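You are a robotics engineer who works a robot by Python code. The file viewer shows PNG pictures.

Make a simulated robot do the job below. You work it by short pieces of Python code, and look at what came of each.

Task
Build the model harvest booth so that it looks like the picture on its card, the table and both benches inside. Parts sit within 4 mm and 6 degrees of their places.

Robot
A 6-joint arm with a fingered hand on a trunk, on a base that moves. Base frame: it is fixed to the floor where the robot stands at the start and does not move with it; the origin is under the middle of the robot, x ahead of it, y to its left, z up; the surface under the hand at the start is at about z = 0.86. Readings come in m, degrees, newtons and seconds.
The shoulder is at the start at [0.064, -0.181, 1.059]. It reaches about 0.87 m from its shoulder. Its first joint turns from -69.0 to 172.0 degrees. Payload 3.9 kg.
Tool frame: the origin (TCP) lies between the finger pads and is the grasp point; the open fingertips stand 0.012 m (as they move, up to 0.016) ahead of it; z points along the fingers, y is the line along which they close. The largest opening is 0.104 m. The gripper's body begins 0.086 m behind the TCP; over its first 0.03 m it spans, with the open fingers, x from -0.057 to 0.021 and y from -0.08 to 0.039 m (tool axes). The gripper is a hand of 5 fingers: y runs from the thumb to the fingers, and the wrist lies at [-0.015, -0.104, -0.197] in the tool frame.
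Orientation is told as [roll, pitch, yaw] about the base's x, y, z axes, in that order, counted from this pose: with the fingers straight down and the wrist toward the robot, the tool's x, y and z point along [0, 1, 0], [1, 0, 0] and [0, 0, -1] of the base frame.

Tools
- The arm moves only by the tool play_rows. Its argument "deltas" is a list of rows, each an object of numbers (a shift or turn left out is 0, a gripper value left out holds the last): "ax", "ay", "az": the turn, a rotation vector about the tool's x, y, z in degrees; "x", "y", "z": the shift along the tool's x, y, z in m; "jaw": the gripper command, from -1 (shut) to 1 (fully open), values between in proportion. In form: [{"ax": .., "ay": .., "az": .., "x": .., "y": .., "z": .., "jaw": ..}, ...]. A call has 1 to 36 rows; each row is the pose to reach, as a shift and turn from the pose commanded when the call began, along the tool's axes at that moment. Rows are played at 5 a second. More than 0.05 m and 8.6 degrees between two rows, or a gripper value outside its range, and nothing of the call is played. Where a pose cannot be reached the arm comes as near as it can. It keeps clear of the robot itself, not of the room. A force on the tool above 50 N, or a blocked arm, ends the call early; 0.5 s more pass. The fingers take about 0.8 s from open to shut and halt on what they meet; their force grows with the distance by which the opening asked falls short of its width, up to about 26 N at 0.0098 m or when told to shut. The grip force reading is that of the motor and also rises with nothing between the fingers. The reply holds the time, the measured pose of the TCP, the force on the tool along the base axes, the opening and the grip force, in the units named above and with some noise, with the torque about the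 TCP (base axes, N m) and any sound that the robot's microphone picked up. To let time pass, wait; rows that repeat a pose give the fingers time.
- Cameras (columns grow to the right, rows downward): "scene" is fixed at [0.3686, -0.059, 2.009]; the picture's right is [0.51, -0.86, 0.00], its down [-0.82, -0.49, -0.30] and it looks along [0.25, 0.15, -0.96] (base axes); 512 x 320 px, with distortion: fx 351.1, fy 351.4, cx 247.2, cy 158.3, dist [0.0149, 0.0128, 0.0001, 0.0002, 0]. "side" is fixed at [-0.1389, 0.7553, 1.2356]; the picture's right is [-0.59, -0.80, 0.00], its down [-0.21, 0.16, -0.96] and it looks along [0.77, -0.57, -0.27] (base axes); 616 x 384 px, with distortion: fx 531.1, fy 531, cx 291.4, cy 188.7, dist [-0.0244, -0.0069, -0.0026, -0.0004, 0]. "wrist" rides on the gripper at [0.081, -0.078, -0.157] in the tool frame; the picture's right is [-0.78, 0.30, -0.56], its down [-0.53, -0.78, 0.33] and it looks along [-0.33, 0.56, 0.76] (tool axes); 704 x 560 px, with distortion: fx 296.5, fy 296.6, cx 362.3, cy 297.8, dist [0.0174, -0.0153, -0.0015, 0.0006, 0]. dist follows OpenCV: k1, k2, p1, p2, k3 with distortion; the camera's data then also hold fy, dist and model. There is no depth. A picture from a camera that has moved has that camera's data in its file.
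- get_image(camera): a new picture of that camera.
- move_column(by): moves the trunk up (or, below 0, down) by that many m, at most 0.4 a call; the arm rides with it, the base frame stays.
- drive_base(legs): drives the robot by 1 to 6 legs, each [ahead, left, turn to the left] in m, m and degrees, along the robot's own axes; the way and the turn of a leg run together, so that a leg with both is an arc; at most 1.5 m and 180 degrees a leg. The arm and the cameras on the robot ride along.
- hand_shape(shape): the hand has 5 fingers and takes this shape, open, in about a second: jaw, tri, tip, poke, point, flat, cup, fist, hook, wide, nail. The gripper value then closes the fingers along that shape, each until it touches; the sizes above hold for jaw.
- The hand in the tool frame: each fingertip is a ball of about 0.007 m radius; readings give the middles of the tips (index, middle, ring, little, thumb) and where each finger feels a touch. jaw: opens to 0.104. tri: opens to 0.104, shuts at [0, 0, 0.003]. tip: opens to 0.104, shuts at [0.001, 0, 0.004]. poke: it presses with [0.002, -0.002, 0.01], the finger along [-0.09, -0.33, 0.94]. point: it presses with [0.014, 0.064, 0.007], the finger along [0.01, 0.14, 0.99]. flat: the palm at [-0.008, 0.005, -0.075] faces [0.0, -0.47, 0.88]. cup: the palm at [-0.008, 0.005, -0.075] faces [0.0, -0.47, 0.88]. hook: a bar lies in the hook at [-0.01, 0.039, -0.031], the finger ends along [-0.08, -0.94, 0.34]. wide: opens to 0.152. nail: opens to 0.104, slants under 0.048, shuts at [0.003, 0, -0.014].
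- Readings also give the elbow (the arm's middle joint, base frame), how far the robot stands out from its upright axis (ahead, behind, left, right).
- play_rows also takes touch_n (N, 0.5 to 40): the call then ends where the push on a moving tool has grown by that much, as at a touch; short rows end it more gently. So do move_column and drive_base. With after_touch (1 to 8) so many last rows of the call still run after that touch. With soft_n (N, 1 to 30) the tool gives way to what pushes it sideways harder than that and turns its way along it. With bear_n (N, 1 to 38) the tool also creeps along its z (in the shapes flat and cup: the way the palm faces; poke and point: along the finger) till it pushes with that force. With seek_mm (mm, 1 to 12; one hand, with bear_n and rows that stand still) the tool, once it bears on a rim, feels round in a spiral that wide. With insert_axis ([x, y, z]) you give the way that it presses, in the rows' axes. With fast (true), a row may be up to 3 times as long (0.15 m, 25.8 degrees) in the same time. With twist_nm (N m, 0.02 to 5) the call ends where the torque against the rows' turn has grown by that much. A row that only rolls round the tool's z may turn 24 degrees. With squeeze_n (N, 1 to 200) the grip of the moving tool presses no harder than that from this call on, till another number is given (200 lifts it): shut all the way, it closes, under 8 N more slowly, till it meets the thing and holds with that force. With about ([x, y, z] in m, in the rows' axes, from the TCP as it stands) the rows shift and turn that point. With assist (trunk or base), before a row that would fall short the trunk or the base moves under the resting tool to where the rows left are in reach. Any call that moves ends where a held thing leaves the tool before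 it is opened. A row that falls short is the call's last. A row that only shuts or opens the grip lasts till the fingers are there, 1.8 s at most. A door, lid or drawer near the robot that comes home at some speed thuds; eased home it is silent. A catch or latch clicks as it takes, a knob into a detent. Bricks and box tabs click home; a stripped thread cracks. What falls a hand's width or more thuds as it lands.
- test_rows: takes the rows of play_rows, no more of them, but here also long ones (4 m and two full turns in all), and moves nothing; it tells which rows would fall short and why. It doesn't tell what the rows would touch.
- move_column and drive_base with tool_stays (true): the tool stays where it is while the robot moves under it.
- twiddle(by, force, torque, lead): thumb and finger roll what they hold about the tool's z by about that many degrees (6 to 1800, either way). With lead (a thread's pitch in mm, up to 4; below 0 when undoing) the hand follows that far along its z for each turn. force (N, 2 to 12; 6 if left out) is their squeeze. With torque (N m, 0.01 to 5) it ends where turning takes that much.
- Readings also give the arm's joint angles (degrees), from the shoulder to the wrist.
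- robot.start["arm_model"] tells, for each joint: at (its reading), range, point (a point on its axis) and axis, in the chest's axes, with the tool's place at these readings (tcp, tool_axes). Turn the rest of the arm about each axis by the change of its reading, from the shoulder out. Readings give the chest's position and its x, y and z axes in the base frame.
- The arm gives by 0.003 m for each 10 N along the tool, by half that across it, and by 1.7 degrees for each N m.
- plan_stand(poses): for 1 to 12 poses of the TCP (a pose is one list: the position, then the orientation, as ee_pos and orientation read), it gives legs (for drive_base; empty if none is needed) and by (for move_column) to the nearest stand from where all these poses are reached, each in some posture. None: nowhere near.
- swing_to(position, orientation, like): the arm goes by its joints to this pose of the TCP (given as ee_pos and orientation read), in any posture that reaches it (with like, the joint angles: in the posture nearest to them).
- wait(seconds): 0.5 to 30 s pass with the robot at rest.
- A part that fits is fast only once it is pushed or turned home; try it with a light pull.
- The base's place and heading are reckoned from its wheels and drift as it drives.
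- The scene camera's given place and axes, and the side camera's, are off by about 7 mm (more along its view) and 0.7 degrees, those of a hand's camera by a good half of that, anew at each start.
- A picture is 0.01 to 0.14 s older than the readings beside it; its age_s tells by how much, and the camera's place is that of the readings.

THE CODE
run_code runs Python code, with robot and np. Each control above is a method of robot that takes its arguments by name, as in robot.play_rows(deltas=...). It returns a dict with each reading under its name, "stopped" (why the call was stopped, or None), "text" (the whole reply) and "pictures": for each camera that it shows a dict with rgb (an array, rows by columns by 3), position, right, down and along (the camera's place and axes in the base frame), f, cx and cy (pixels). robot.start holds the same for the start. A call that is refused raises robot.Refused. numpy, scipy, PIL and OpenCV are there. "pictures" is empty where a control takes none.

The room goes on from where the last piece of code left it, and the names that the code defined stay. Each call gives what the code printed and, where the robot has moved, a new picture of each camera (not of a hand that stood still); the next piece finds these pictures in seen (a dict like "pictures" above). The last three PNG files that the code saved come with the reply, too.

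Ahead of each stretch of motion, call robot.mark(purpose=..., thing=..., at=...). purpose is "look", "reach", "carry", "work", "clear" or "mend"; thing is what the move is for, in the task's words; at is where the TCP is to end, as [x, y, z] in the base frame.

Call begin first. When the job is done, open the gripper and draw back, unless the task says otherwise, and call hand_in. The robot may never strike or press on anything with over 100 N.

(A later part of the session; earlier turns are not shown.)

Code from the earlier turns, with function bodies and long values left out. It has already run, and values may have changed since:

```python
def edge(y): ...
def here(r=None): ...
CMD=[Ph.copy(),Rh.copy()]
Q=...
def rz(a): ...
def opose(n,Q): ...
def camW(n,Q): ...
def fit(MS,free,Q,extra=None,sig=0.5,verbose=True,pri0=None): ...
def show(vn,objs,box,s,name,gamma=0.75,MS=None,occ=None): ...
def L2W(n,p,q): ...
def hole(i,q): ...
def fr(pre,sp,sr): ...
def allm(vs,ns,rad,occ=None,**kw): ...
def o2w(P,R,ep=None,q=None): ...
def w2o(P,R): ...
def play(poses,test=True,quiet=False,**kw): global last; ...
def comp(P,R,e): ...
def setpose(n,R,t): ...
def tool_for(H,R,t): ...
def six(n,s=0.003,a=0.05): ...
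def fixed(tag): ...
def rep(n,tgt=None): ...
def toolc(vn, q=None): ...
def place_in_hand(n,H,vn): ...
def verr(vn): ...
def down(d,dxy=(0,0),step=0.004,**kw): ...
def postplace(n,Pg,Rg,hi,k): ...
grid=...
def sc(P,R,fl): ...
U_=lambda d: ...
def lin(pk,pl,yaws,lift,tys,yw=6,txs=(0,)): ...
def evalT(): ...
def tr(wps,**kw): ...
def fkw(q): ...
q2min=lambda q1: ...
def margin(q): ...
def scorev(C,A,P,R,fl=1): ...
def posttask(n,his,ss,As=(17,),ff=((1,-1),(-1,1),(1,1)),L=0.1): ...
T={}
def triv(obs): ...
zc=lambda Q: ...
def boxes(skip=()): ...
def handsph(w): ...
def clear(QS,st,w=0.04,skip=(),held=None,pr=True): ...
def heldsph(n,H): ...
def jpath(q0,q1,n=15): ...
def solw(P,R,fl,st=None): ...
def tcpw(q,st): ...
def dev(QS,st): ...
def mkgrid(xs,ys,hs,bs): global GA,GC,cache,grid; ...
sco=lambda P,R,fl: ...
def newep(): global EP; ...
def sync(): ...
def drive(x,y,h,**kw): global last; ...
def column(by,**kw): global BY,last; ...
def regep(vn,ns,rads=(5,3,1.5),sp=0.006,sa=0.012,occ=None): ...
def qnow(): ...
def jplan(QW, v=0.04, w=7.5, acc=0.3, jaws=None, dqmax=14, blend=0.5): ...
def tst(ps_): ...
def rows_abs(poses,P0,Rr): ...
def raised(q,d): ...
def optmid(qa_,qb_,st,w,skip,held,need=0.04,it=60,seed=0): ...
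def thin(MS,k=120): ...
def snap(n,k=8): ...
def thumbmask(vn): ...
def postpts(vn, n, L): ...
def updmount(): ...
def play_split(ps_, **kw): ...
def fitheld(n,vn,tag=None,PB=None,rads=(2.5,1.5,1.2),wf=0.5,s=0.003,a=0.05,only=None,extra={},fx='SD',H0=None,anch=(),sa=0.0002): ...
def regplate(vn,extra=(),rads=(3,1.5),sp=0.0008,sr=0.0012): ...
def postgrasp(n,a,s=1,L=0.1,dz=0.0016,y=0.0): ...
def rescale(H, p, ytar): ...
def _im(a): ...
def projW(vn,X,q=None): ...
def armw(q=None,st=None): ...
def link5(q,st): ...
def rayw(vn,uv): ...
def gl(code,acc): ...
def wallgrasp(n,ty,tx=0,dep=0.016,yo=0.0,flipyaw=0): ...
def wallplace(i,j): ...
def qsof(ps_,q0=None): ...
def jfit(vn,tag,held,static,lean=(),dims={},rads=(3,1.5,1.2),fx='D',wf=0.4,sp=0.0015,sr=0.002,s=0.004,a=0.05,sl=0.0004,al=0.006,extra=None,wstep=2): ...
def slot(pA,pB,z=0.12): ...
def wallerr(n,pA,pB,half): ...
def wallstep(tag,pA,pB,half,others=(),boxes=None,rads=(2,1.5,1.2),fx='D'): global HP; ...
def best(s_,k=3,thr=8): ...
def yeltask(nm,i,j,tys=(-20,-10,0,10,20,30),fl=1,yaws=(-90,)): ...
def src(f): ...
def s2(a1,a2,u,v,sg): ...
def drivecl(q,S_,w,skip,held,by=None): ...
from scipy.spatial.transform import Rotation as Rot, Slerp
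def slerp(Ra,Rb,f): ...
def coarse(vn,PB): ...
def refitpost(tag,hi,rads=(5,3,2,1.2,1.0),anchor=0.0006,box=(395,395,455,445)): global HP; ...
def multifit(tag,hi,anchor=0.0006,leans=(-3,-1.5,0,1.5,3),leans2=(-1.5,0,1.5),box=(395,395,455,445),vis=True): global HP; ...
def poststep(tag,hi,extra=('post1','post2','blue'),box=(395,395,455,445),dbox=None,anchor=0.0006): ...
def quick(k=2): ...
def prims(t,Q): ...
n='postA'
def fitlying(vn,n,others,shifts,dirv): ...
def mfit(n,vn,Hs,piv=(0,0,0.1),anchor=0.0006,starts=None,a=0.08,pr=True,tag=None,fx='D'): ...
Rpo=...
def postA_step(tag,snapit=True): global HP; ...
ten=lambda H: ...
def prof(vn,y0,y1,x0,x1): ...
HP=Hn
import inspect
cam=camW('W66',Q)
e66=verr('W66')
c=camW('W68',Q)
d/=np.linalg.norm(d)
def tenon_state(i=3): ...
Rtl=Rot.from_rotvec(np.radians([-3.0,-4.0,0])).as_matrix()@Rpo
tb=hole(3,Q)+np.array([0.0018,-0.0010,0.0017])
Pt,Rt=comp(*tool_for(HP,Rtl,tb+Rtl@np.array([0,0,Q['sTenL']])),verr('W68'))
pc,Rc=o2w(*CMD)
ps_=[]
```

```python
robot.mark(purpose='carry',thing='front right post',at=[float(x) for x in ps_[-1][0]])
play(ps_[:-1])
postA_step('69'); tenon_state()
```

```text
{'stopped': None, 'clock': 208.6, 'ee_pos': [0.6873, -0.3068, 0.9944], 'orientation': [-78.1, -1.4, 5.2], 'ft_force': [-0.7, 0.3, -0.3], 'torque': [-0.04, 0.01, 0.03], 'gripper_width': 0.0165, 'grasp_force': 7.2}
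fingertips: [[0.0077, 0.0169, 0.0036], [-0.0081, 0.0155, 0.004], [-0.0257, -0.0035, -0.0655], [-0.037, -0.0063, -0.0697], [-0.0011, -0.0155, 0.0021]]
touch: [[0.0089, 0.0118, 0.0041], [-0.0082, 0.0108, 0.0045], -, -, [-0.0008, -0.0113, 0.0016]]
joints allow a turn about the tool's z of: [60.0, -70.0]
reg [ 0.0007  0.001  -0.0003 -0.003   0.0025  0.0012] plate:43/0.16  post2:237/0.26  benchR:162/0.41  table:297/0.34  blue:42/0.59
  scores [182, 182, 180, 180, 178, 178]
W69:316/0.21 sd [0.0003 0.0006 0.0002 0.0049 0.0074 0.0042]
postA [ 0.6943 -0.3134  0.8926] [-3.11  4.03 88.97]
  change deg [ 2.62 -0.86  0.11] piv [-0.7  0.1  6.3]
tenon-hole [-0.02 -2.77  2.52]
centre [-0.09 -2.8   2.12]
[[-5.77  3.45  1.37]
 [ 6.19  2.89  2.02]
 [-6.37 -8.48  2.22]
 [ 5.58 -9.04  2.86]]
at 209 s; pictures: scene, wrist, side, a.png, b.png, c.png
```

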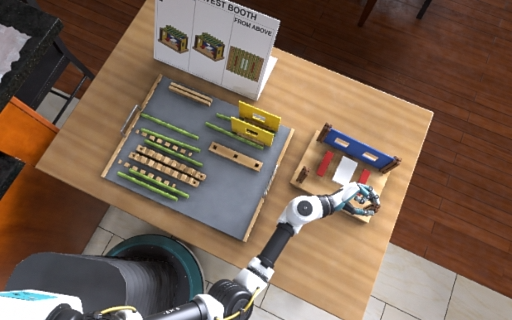

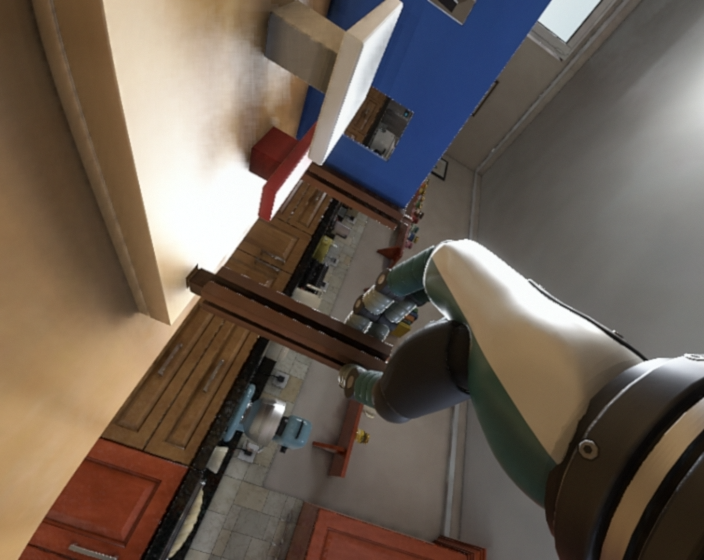

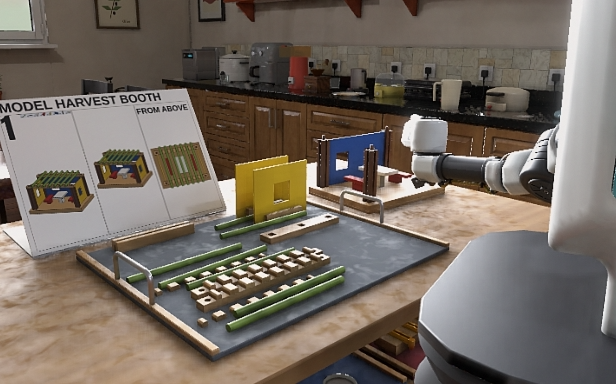

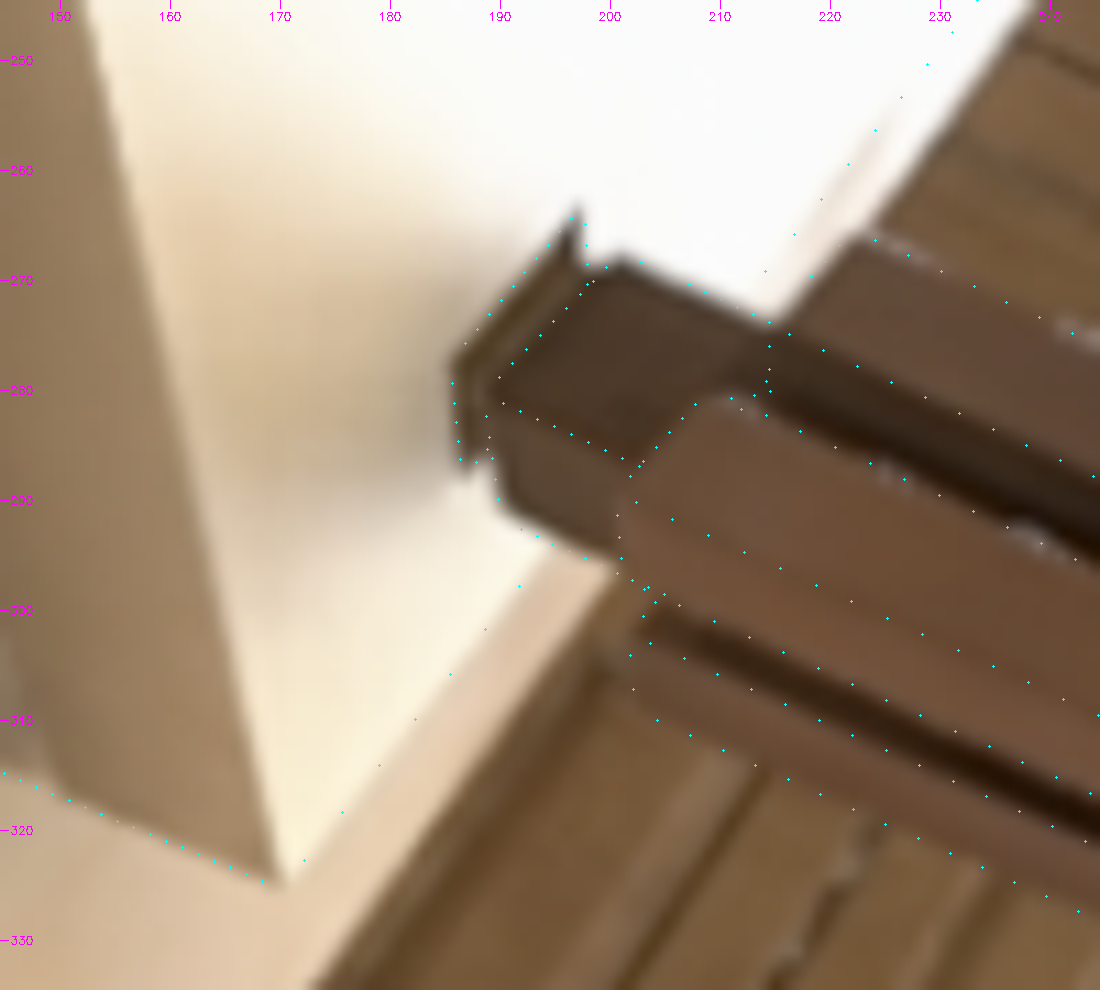

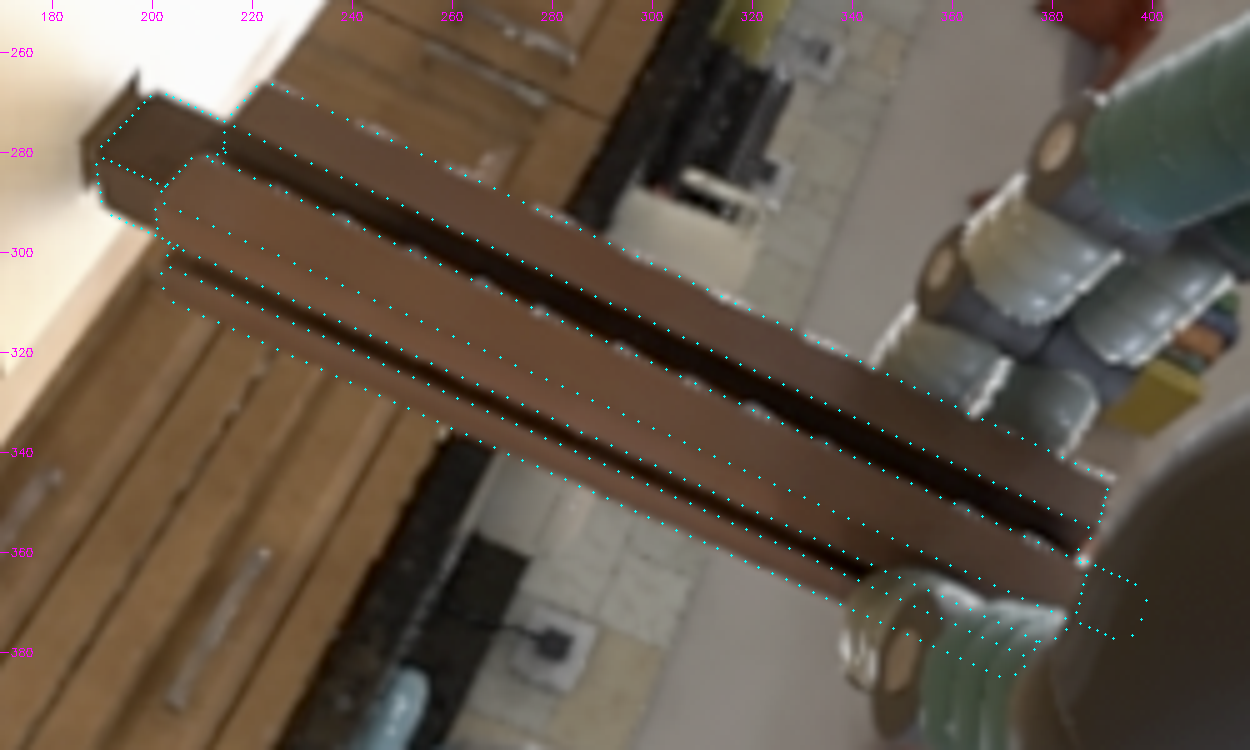

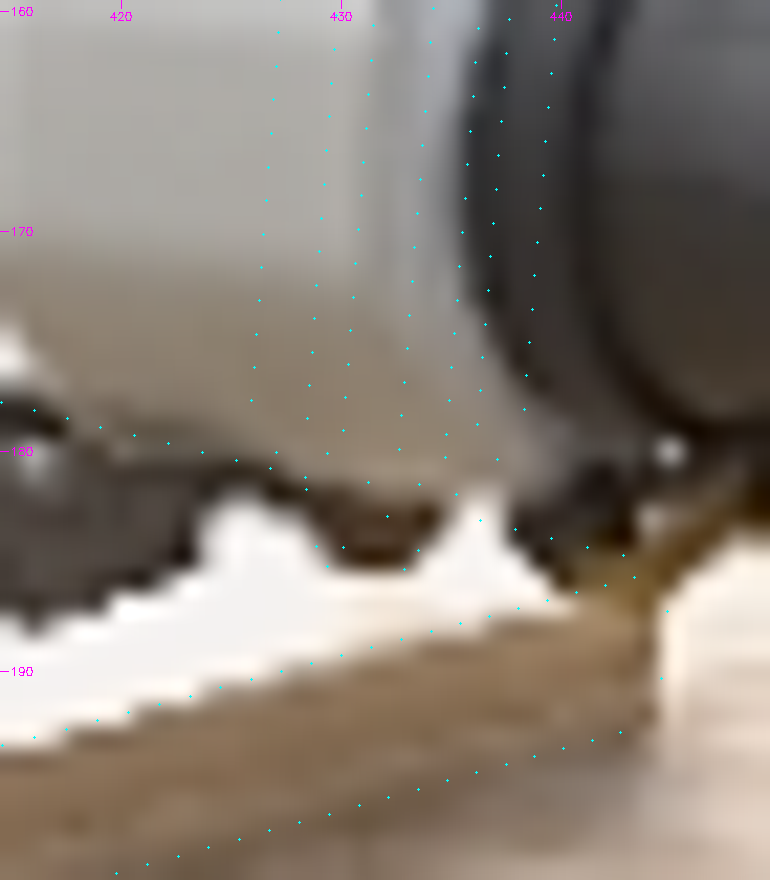

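```python
pc,Rc=o2w(*CMD)
D_=[(0.0008,0.0004,-0.0012),(0.0010,0.0008,-0.0023),(0.0010,0.0012,-0.0025),(0.0006,0.0022,-0.0026),(0.0,0.0032,-0.0027),(-0.0006,0.0041,-0.0029),(-0.0006,0.0043,-0.0034)]
robot.mark(purpose='work',thing='front right post',at=[float(x) for x in w2o(pc+np.array(D_[-1]),Rc)[0]])
play([(*w2o(pc+np.array(d_),Rc),None) for d_ in D_],touch_n=3)
postA_step('70'); tenon_state()
```

```text
{'stopped': None, 'clock': 210.1, 'ee_pos': [0.6863, -0.3038, 0.99], 'orientation': [-78.1, -1.4, 5.2], 'ft_force': [-0.6, -0.7, -0.4], 'torque': [-0.01, -0.01, 0.02], 'gripper_width': 0.0165, 'grasp_force': 7.2}
fingertips: [[0.0072, 0.0161, 0.004], [-0.0081, 0.0155, 0.004], [-0.0257, -0.0035, -0.0655], [-0.037, -0.0063, -0.0697], [0.0003, -0.017, 0.0029]]
touch: [[0.0096, 0.0125, 0.0043], [-0.0079, 0.0112, 0.0043], -, -, [0.0002, -0.0114, 0.0023]]
joints allow a turn about the tool's z of: [60.0, -70.0]
reg [ 0.001   0.0012 -0.001  -0.0035  0.0028  0.0018] plate:32/0.13  post2:240/0.23  benchR:163/0.50  table:297/0.38  blue:45/0.66
  scores [180, 179, 179, 178, 176, 175]
W70:312/0.21 sd [0.0004 0.0007 0.0002 0.0048 0.0094 0.0054]
postA [ 0.6948 -0.3125  0.8896] [-3.87  5.41 89.41]
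  change deg [-0.57 -1.47  0.46] piv [-0.6 -0.   6.5]
tenon-hole [ 0.6  -2.16 -0.39]
centre [ 0.55 -2.21 -0.78]
[[-5.17  3.96 -1.75]
 [ 6.78  3.53 -0.95]
 [-5.68 -7.95 -0.62]
 [ 6.27 -8.39  0.18]]
at 210 s; pictures: scene, wrist, side, a.png, b.png, c.png
```

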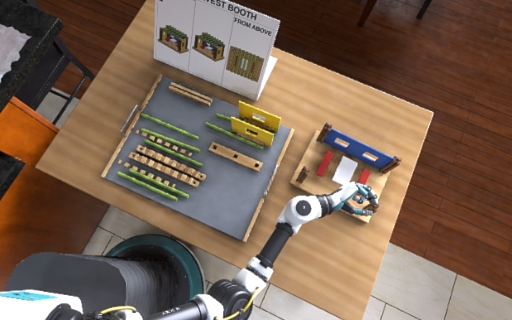

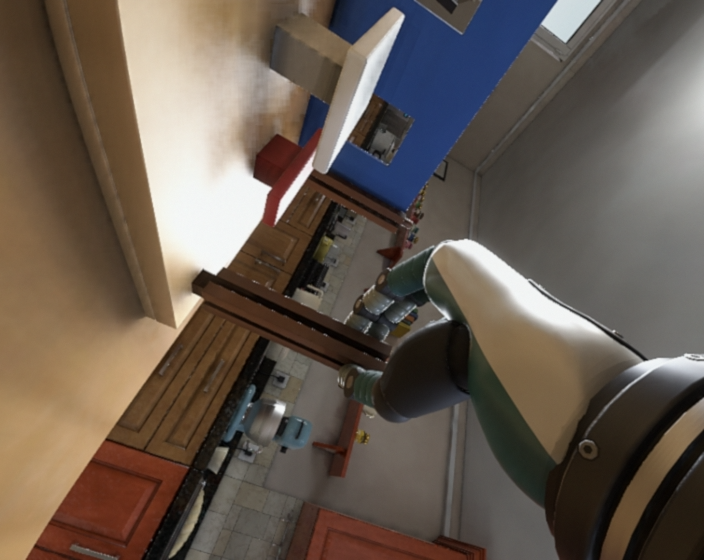

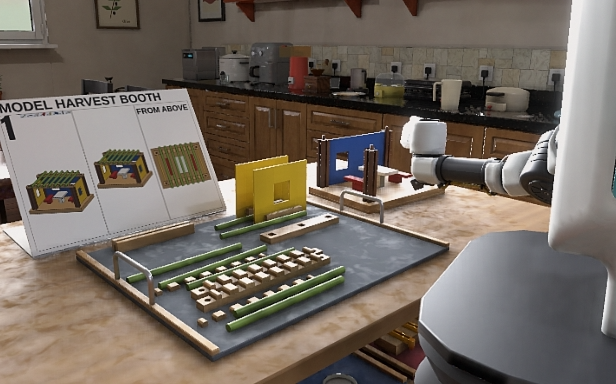

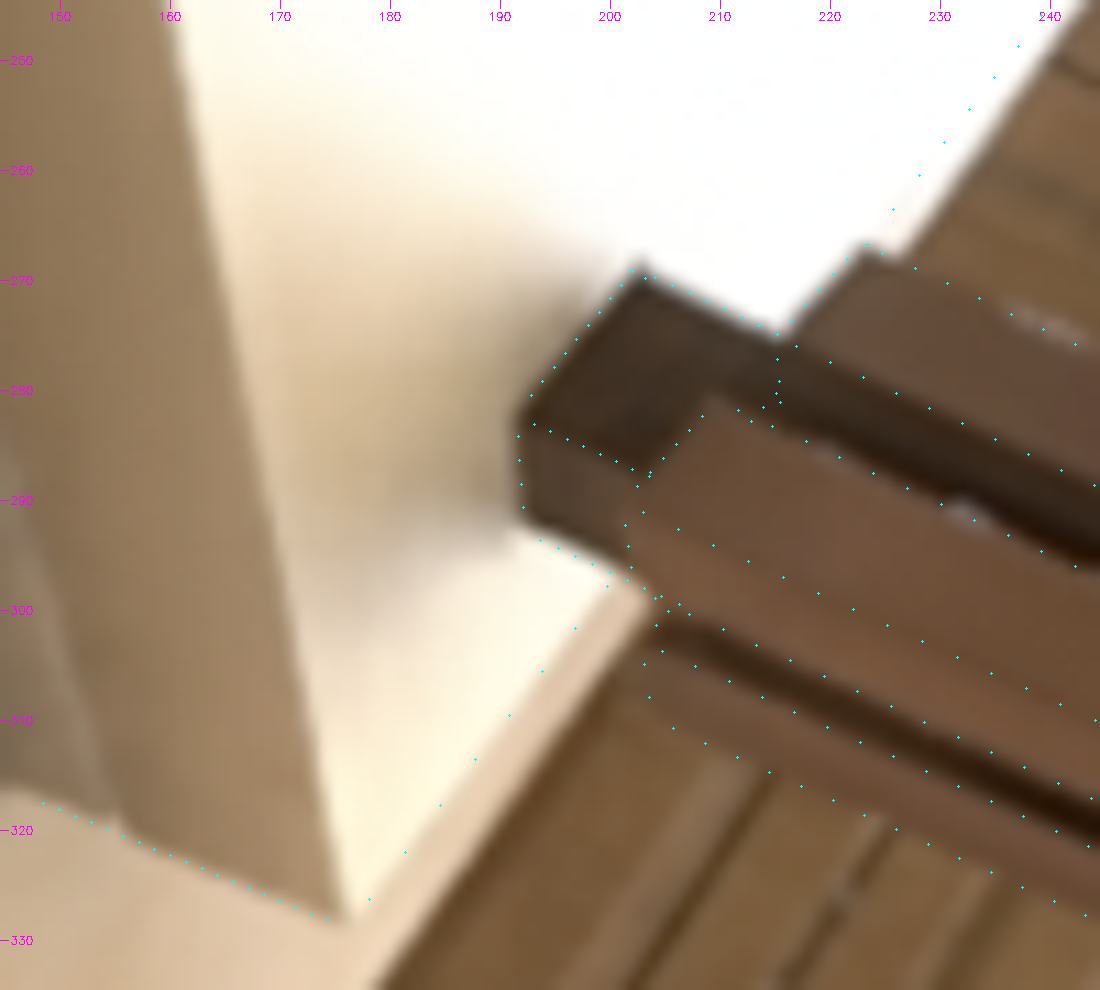

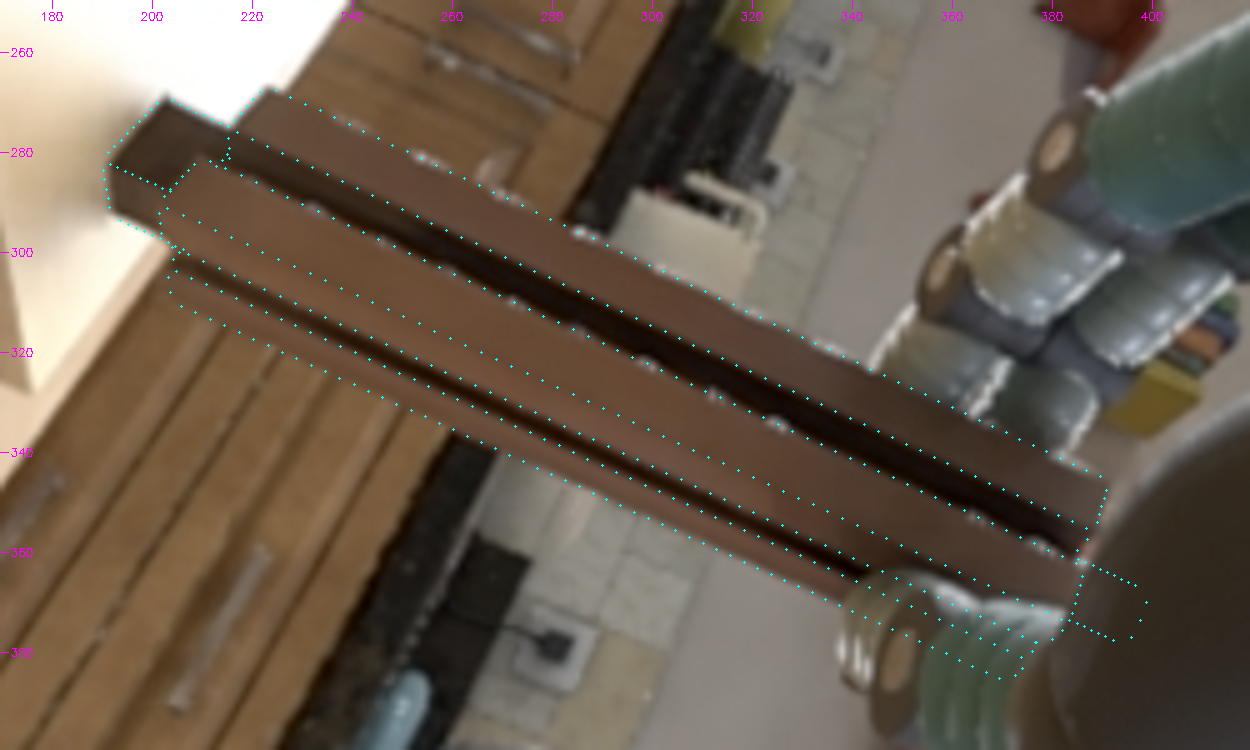

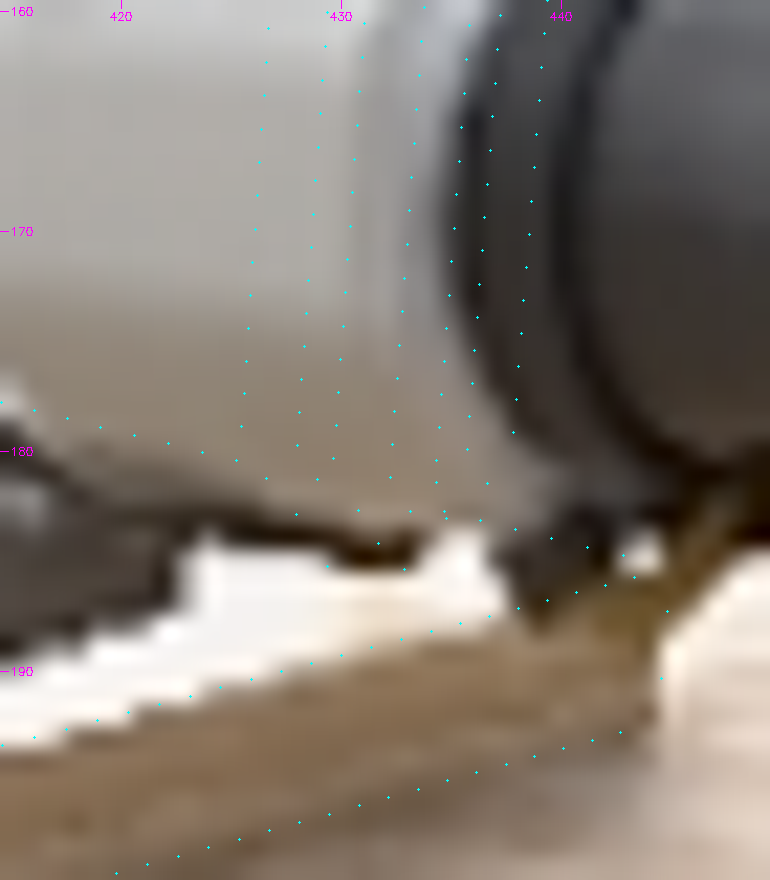

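```python
def rotH(H,deg,piv=(0,0,0.1)):
    Rd=Rot.from_rotvec(np.radians(deg)).as_matrix(); pv=H[1]+H[0]@np.array(piv); return (Rd@H[0],pv+Rd@(H[1]-pv))
HA=rotH(HP,(0.4,1.1,-0.3)); place_in_hand(n,HA,'W70'); tenon_state(); rep(n)
e70=verr('W70')
pc,Rc=o2w(*CMD)
Ro,to=opose(n,Q); tb0=L2W(n,(0,0,-Q['sTenL']),Q); ps_=[]
for t,dz in ((0.1,0.0004),(0.3,0.001),(0.55,0.0018),(0.8,0.0028),(1.0,0.004)):
    Rr=Rot.from_rotvec(Rot.from_matrix(Rpo@Ro.T).as_rotvec()*t).as_matrix()@Ro
    tb=hole(3,Q)+np.array([-0.0004,0.0005,0])*(1-t*0.5); tb[2]=tb0[2]-dz
    ps_.append((*w2o(*comp(*tool_for(HA,Rr,tb+Rr@np.array([0,0,Q['sTenL']])),e70)),None))
    print(np.round((ps_[-1][0]-CMD[0])*1000,2))
robot.mark(purpose='work',thing='front right post',at=[float(x) for x in ps_[-1][0]-U_(0.0065)])
play(ps_,touch_n=3.5)
HP=HA
postA_step('71'); tenon_state()
```

```text
centre [-0.37 -0.17 -1.02]
[[-6.06  6.05 -1.83]
 [ 5.89  5.54 -1.12]
 [-6.63 -5.88 -0.92]
 [ 5.32 -6.4  -0.21]]
postA [ 0.6939 -0.3107  0.8894] [-3.37  4.35 89.14]
[ 0.58 -0.22 -0.25]
[ 1.81 -2.01 -0.58]
[ 3.38 -4.25 -1.1 ]
[ 4.97 -6.47 -1.88]
[ 6.27 -8.24 -2.96]
{'stopped': None, 'clock': 211.5, 'ee_pos': [0.6923, -0.3127, 0.9873], 'orientation': [-73.3, 1.1, 7.7], 'ft_force': [-1.0, -0.1, 0.2], 'torque': [-0.01, 0.01, -0.01], 'gripper_width': 0.0165, 'grasp_force': 7.3}
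fingertips: [[0.0072, 0.0161, 0.004], [-0.0081, 0.0155, 0.004], [-0.0257, -0.0035, -0.0655], [-0.037, -0.0063, -0.0697], [0.0003, -0.017, 0.0029]]
touch: [[0.0082, 0.0116, 0.0038], [-0.0075, 0.0099, 0.0036], -, -, [0.0002, -0.0109, 0.0016]]
joints allow a turn about the tool's z of: [60.0, -60.0]
reg [ 0.0004  0.0006 -0.0011 -0.0038  0.0023  0.0014] plate:43/0.16  post2:242/0.24  benchR:143/0.45  table:276/0.25  blue:41/0.46
  scores [177, 177, 176, 176, 173, 172]
W71:315/0.21 sd [0.0004 0.0007 0.0003 0.0051 0.0084 0.0053]
postA [ 0.6958 -0.3133  0.8849] [-0.87  1.33 91.85]
  change deg [-0.18 -1.33  0.26] piv [-0.5 -0.1  6.6]
tenon-hole [ 1.1 -2.2 -5.2]
centre [ 1.03 -2.24 -5.6 ]
[[-4.96  3.74 -5.83]
 [ 7.02  3.75 -5.65]
 [-4.96 -8.24 -5.55]
 [ 7.02 -8.23 -5.37]]
at 212 s; pictures: scene, wrist, side, a.png, b.png, c.png
```

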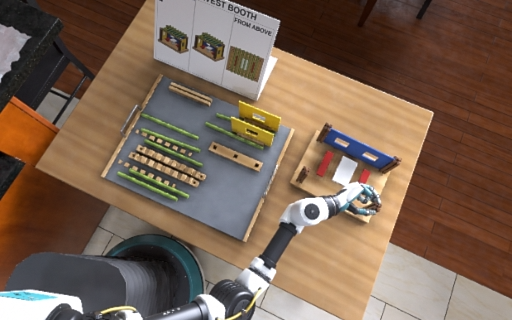

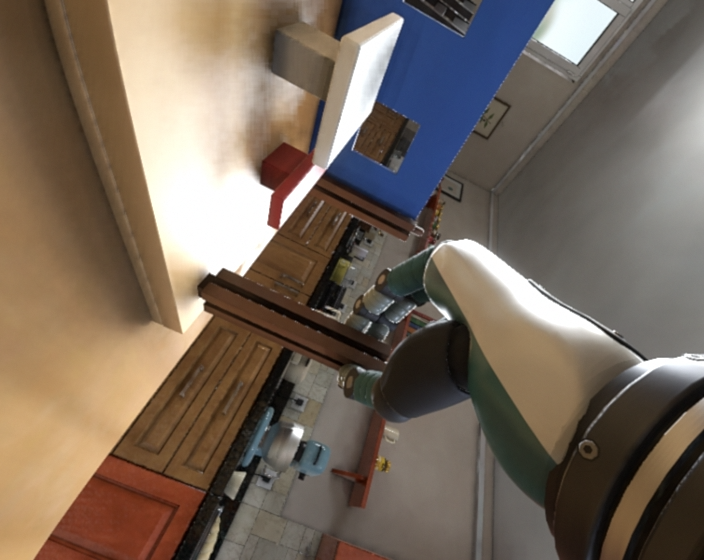

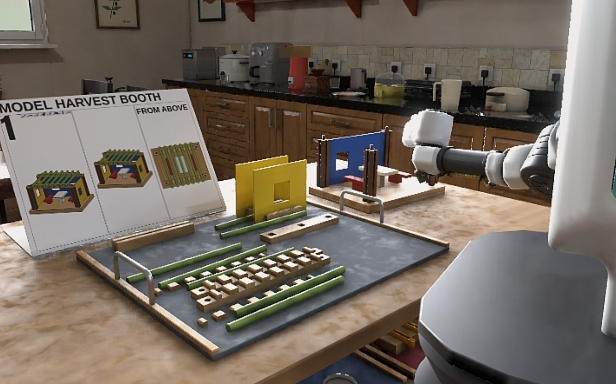

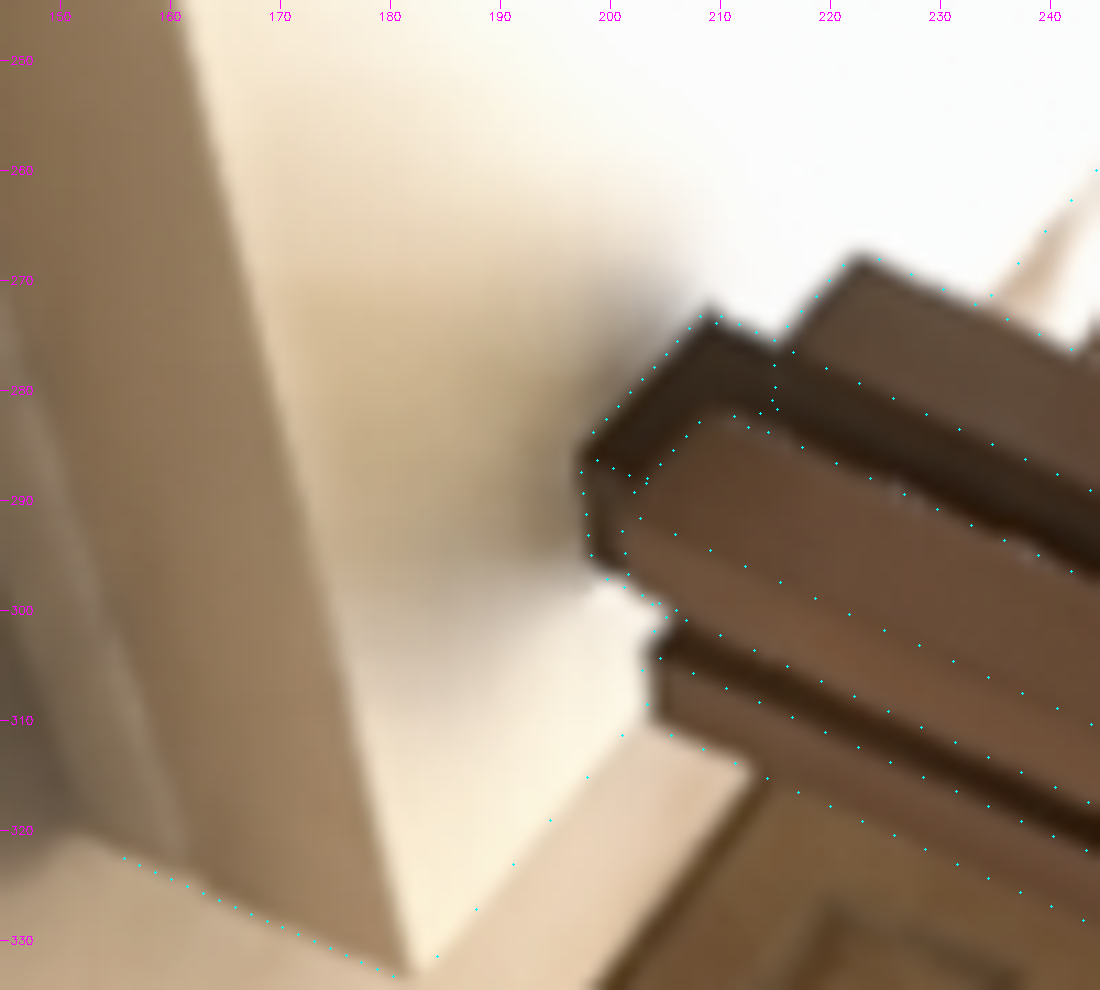

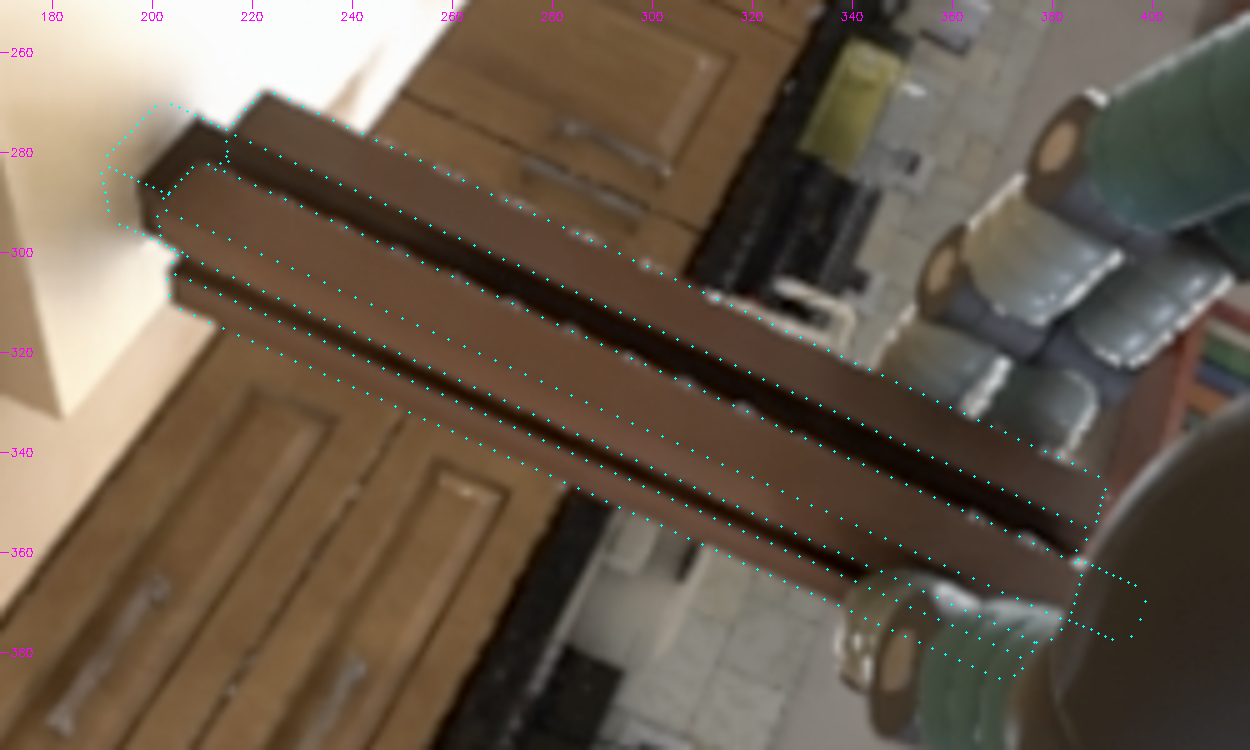

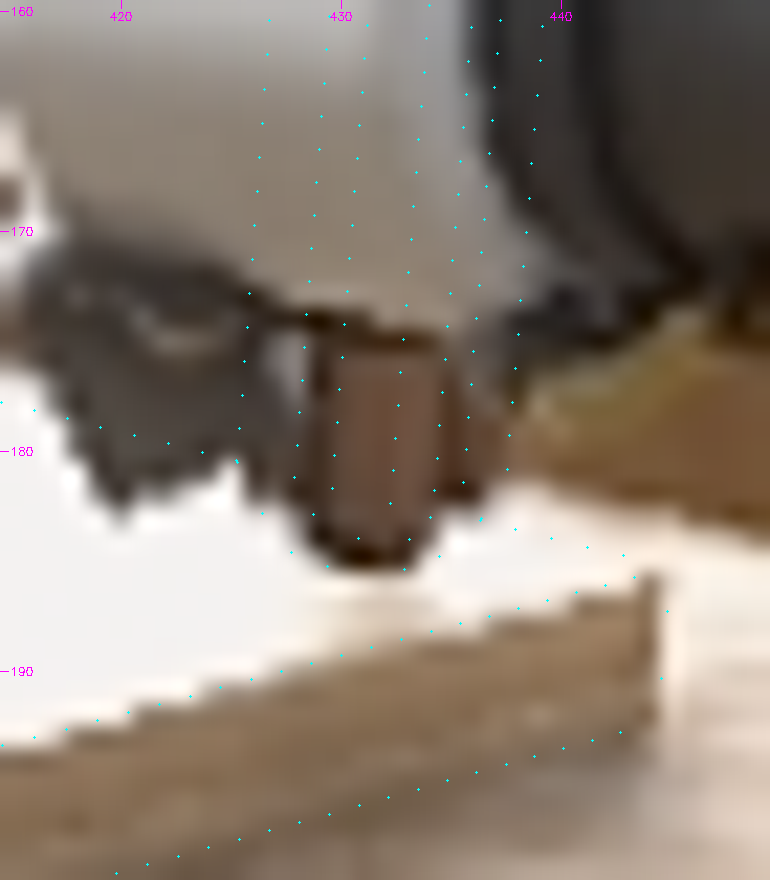

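```python
r=down(0.0095,dxy=(0.0003,0.0),step=0.002,touch_n=3.5)
snap('W72'); fixed('72')
setpose('postA',rz(Q['plate.a']),hole(3,Q)); thumbmask('W72')
for rad in (3,1.5,1.2):
    M_=allm(['W72'],['plate','post2','benchR','table'],rad,step=2)
    fit(M_,fr('W72:',0.002,0.003),Q,verbose=False)
show('W72',['postA','plate'],(170,245,270,335),11,'a.png')
show('W72',['postA'],(170,250,420,400),5,'b.png')
```

```text
{'stopped': "stopped in row 5: the force on the tool changed by as much as was asked; the commanded pose now lies on the row's line, as far along as the tool got", 'clock': 213.3, 'ee_pos': [0.6931, -0.3138, 0.9803], 'orientation': [-73.4, 1.0, 7.6], 'ft_force': [0.9, 0.0, 2.3], 'torque': [0.03, -0.02, -0.01], 'gripper_width': 0.0165, 'grasp_force': 6.6}
fingertips: [[0.0072, 0.0161, 0.004], [-0.0081, 0.0155, 0.004], [-0.0257, -0.0035, -0.0655], [-0.037, -0.0063, -0.0697], [-0.0013, -0.0174, 0.002]]
touch: [[0.0078, 0.0111, 0.0048], [-0.008, 0.0112, 0.004], -, -, [-0.0013, -0.0106, 0.0024]]
joints allow a turn about the tool's z of: [60.0, -60.0]
stopped in row 5: the force on the tool changed by as much as was asked; the commanded pose now lies on the row's line, as far along as the tool got
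at 213 s; pictures: scene, wrist, side, a.png, b.png
```

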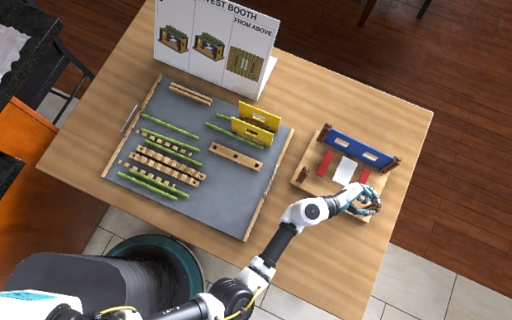

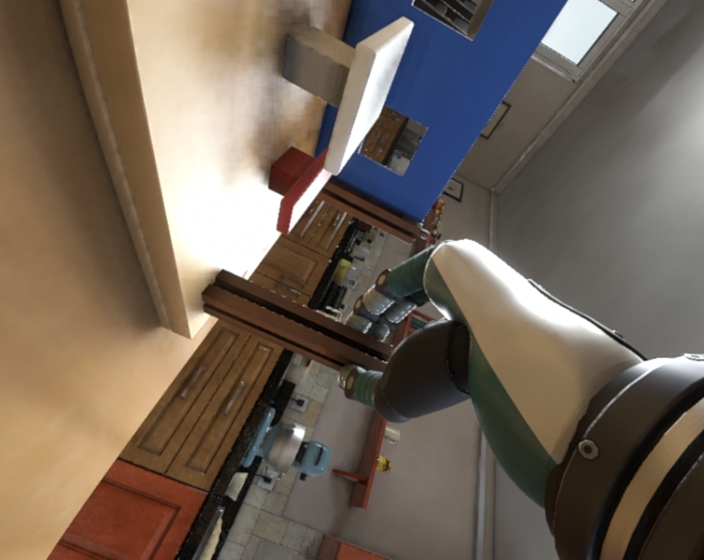

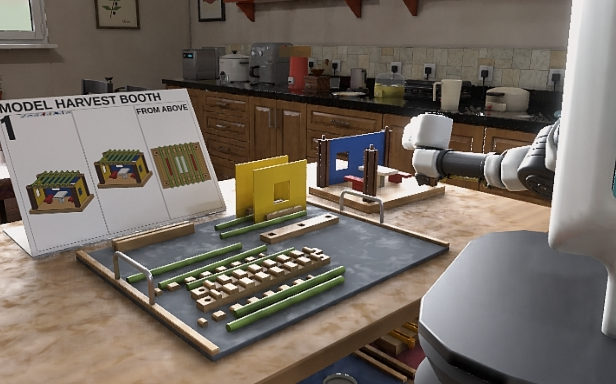

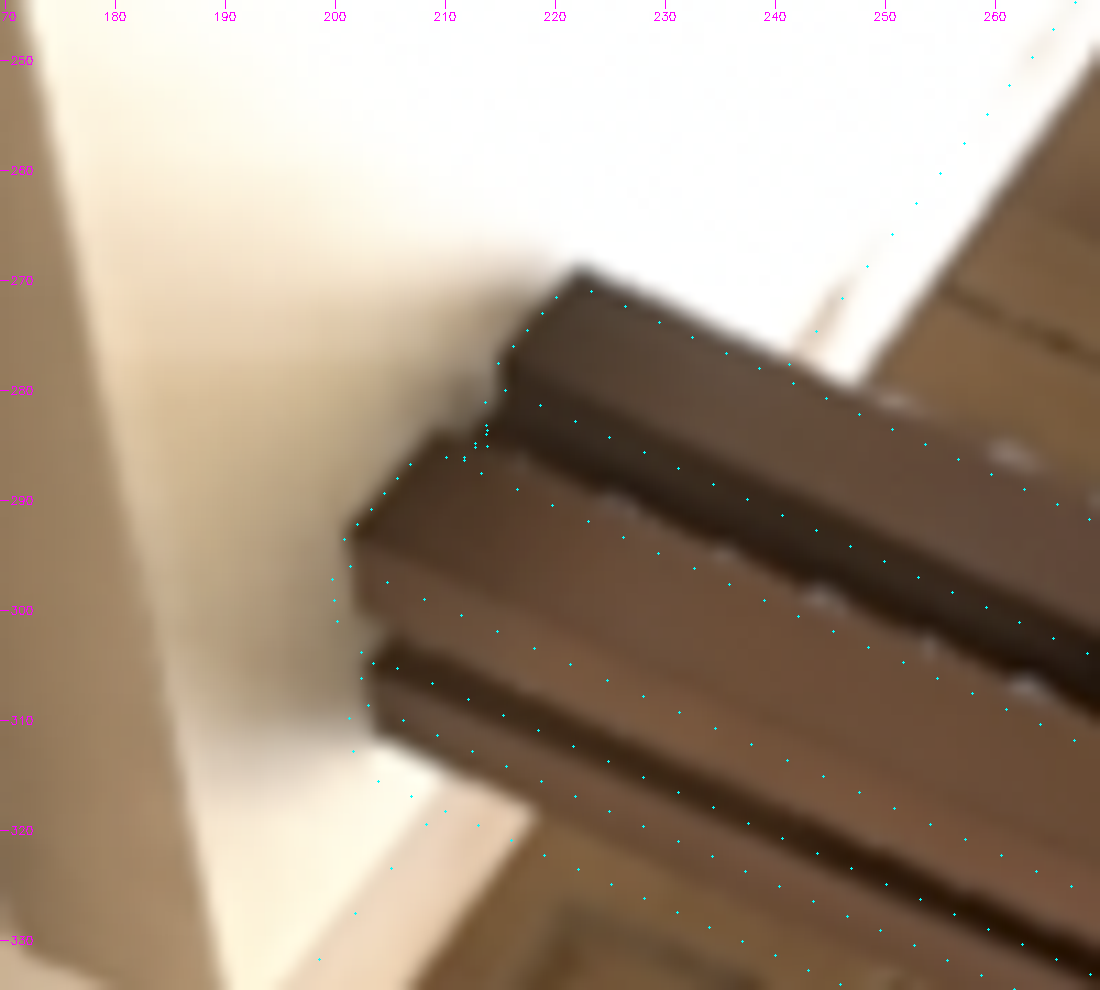

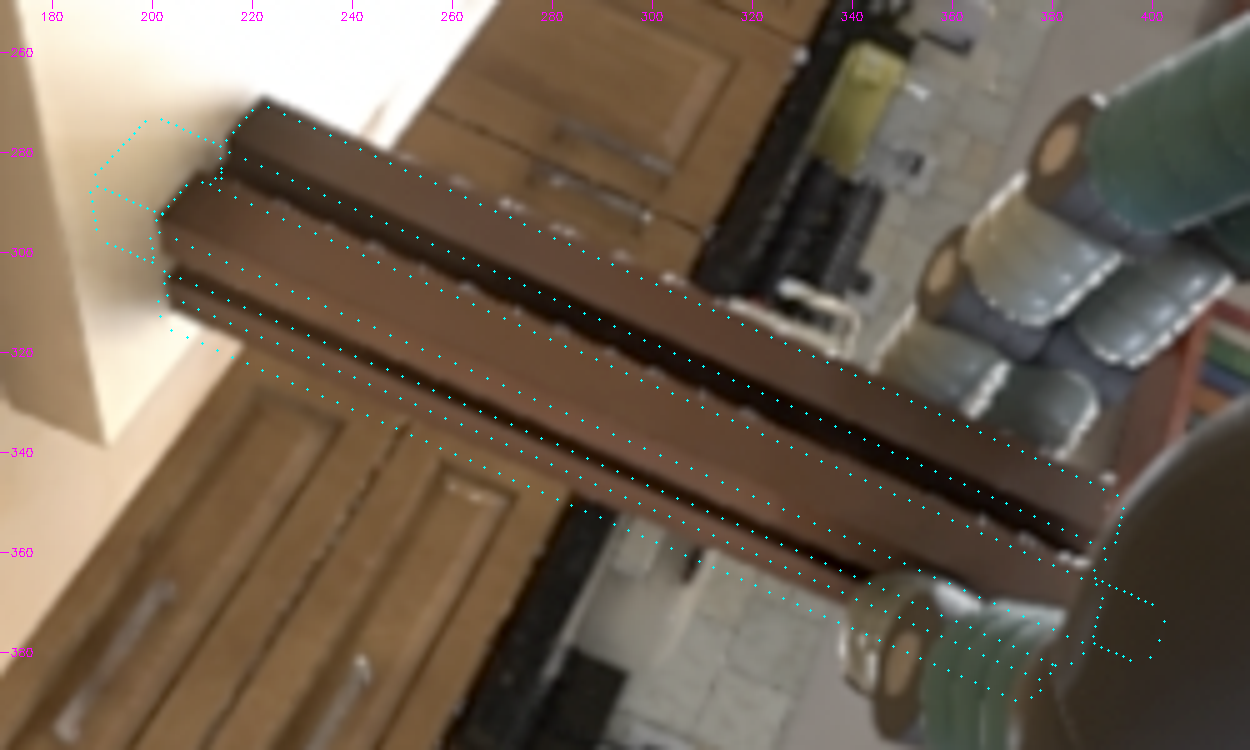

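```python
for i in range(6): Q['W72:%d'%i]=Q['W71:%d'%i]
for rad in (2,1.5,1.2):
    M_=allm(['W72'],['plate','post2','benchR','table'],rad,step=2)
    fit(M_,fr('W72:',0.002,0.003),Q,verbose=False)
print(np.round([Q['W72:%d'%i] for i in range(6)],4))
for rad in (2.5,1.5,1.2):
    M_=allm(['W72'],['postA'],rad,step=2); fit(M_,six('postA',0.0007,0.02),Q,verbose=False)
rep('postA'); print((opose('postA',Q)[1]-hole(3,Q))*1000)
setpose('postA',rz(Q['plate.a']),hole(3,Q))
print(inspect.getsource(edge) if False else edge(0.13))
mkgrid([0,0.02],[0.05,0.09,0.13,0.17,0.21,0.25,0.2926],[5,10,15,20.5,25,30,35],[0.175])
for nm,i,j in (('yelN',2,3),('yelF',0,1)):
    o=yeltask(nm,i,j)
    T[nm]=o
    for k,v in o.items(): print(nm,k,best(v))
```

```text
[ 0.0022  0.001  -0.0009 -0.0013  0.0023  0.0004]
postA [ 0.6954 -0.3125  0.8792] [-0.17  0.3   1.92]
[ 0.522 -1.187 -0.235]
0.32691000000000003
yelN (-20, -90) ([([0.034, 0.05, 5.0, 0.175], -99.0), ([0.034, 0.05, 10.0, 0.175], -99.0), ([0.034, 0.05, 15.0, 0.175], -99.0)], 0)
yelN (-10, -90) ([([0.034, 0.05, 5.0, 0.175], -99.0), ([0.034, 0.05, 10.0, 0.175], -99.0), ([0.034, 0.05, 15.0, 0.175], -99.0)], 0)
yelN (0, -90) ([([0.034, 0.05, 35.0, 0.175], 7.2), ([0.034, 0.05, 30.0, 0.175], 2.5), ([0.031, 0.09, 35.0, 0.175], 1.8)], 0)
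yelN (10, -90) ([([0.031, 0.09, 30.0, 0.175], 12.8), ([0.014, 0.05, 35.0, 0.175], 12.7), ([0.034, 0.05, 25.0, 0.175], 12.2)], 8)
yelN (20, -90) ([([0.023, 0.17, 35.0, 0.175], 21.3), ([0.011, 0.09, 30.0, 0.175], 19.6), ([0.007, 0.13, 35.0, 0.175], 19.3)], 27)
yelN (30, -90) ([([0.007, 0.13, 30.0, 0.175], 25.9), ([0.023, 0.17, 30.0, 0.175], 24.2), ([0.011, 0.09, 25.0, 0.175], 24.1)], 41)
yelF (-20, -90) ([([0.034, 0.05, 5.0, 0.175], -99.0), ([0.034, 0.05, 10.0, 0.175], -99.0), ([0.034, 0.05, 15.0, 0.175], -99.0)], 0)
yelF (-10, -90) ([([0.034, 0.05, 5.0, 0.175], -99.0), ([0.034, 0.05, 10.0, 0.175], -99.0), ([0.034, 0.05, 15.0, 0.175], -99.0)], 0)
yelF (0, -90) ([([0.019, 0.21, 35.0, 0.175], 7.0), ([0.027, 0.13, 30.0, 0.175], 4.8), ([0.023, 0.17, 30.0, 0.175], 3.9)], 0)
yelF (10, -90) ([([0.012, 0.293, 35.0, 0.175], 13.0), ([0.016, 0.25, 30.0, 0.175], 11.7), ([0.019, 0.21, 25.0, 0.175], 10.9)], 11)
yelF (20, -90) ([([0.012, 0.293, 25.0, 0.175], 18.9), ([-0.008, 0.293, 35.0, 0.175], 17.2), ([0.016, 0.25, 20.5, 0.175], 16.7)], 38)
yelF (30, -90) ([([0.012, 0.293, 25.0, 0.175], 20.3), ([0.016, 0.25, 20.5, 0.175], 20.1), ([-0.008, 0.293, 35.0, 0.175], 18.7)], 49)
at 213 s; pictures: none, as the robot has not moved
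```

```python
mkgrid([0,0.0073],[0.09,0.13,0.15,0.17,0.19,0.21,0.25,0.2926],[15,20.5,25,30,35,40],[0.175])
cur=int(np.argmin(np.abs(grid[:,:3]-[0.0046,0.2926,20.5]).sum(1))); print(grid[cur])
for nm,i,j in (('yelN',2,3),('yelN',0,1),('yelF',2,3),('yelF',0,1)):
    o=yeltask(nm,i,j,tys=(10,20,30)); T[nm,i]=o
    print(nm,i,'here',{k[0]:round(float(v[cur]),1) for k,v in o.items()})
for a,b in ((2,0),(0,2)):
    for ty in (10,20,30):
        s_=np.minimum(T['yelN',a][ty,-90],T['yelF',b][ty,-90]); print(a,b,ty,best(s_,4))
```

```text
[ 0.0045  0.2926 20.5     0.175 ]
yelN 2 here {10: -99.0, 20: -99.0, 30: -99.0}
yelN 0 here {10: -99.0, 20: 9.2, 30: 21.8}
yelF 2 here {10: -99.0, 20: -99.0, 30: -99.0}
yelF 0 here {10: -99.0, 20: 9.2, 30: 10.3}
2 0 10 ([([0.031, 0.09, 25.0, 0.175], 5.3), ([0.023, 0.09, 25.0, 0.175], 4.1), ([0.023, 0.09, 30.0, 0.175], 3.2), ([0.027, 0.13, 30.0, 0.175], 2.9)], 0)
2 0 20 ([([0.023, 0.09, 20.5, 0.175], 11.4), ([0.027, 0.13, 20.5, 0.175], 10.5), ([0.031, 0.09, 20.5, 0.175], 9.9), ([0.02, 0.13, 25.0, 0.175], 9.3)], 9)
2 0 30 ([([0.018, 0.15, 20.5, 0.175], 16.3), ([0.023, 0.17, 20.5, 0.175], 15.7), ([0.02, 0.13, 20.5, 0.175], 15.7), ([0.025, 0.15, 20.5, 0.175], 15.0)], 39)
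0 2 10 ([([0.031, 0.09, 25.0, 0.175], 5.3), ([0.023, 0.09, 25.0, 0.175], 4.1), ([0.023, 0.09, 30.0, 0.175], 3.2), ([0.027, 0.13, 30.0, 0.175], 2.9)], 0)
0 2 20 ([([0.023, 0.09, 20.5, 0.175], 11.4), ([0.027, 0.13, 20.5, 0.175], 10.5), ([0.031, 0.09, 20.5, 0.175], 9.9), ([0.02, 0.13, 25.0, 0.175], 9.3)], 9)
0 2 30 ([([0.018, 0.15, 20.5, 0.175], 16.3), ([0.023, 0.17, 20.5, 0.175], 15.7), ([0.02, 0.13, 20.5, 0.175], 15.7), ([0.025, 0.15, 20.5, 0.175], 15.0)], 39)
at 213 s; pictures: none, as the robot has not moved
```

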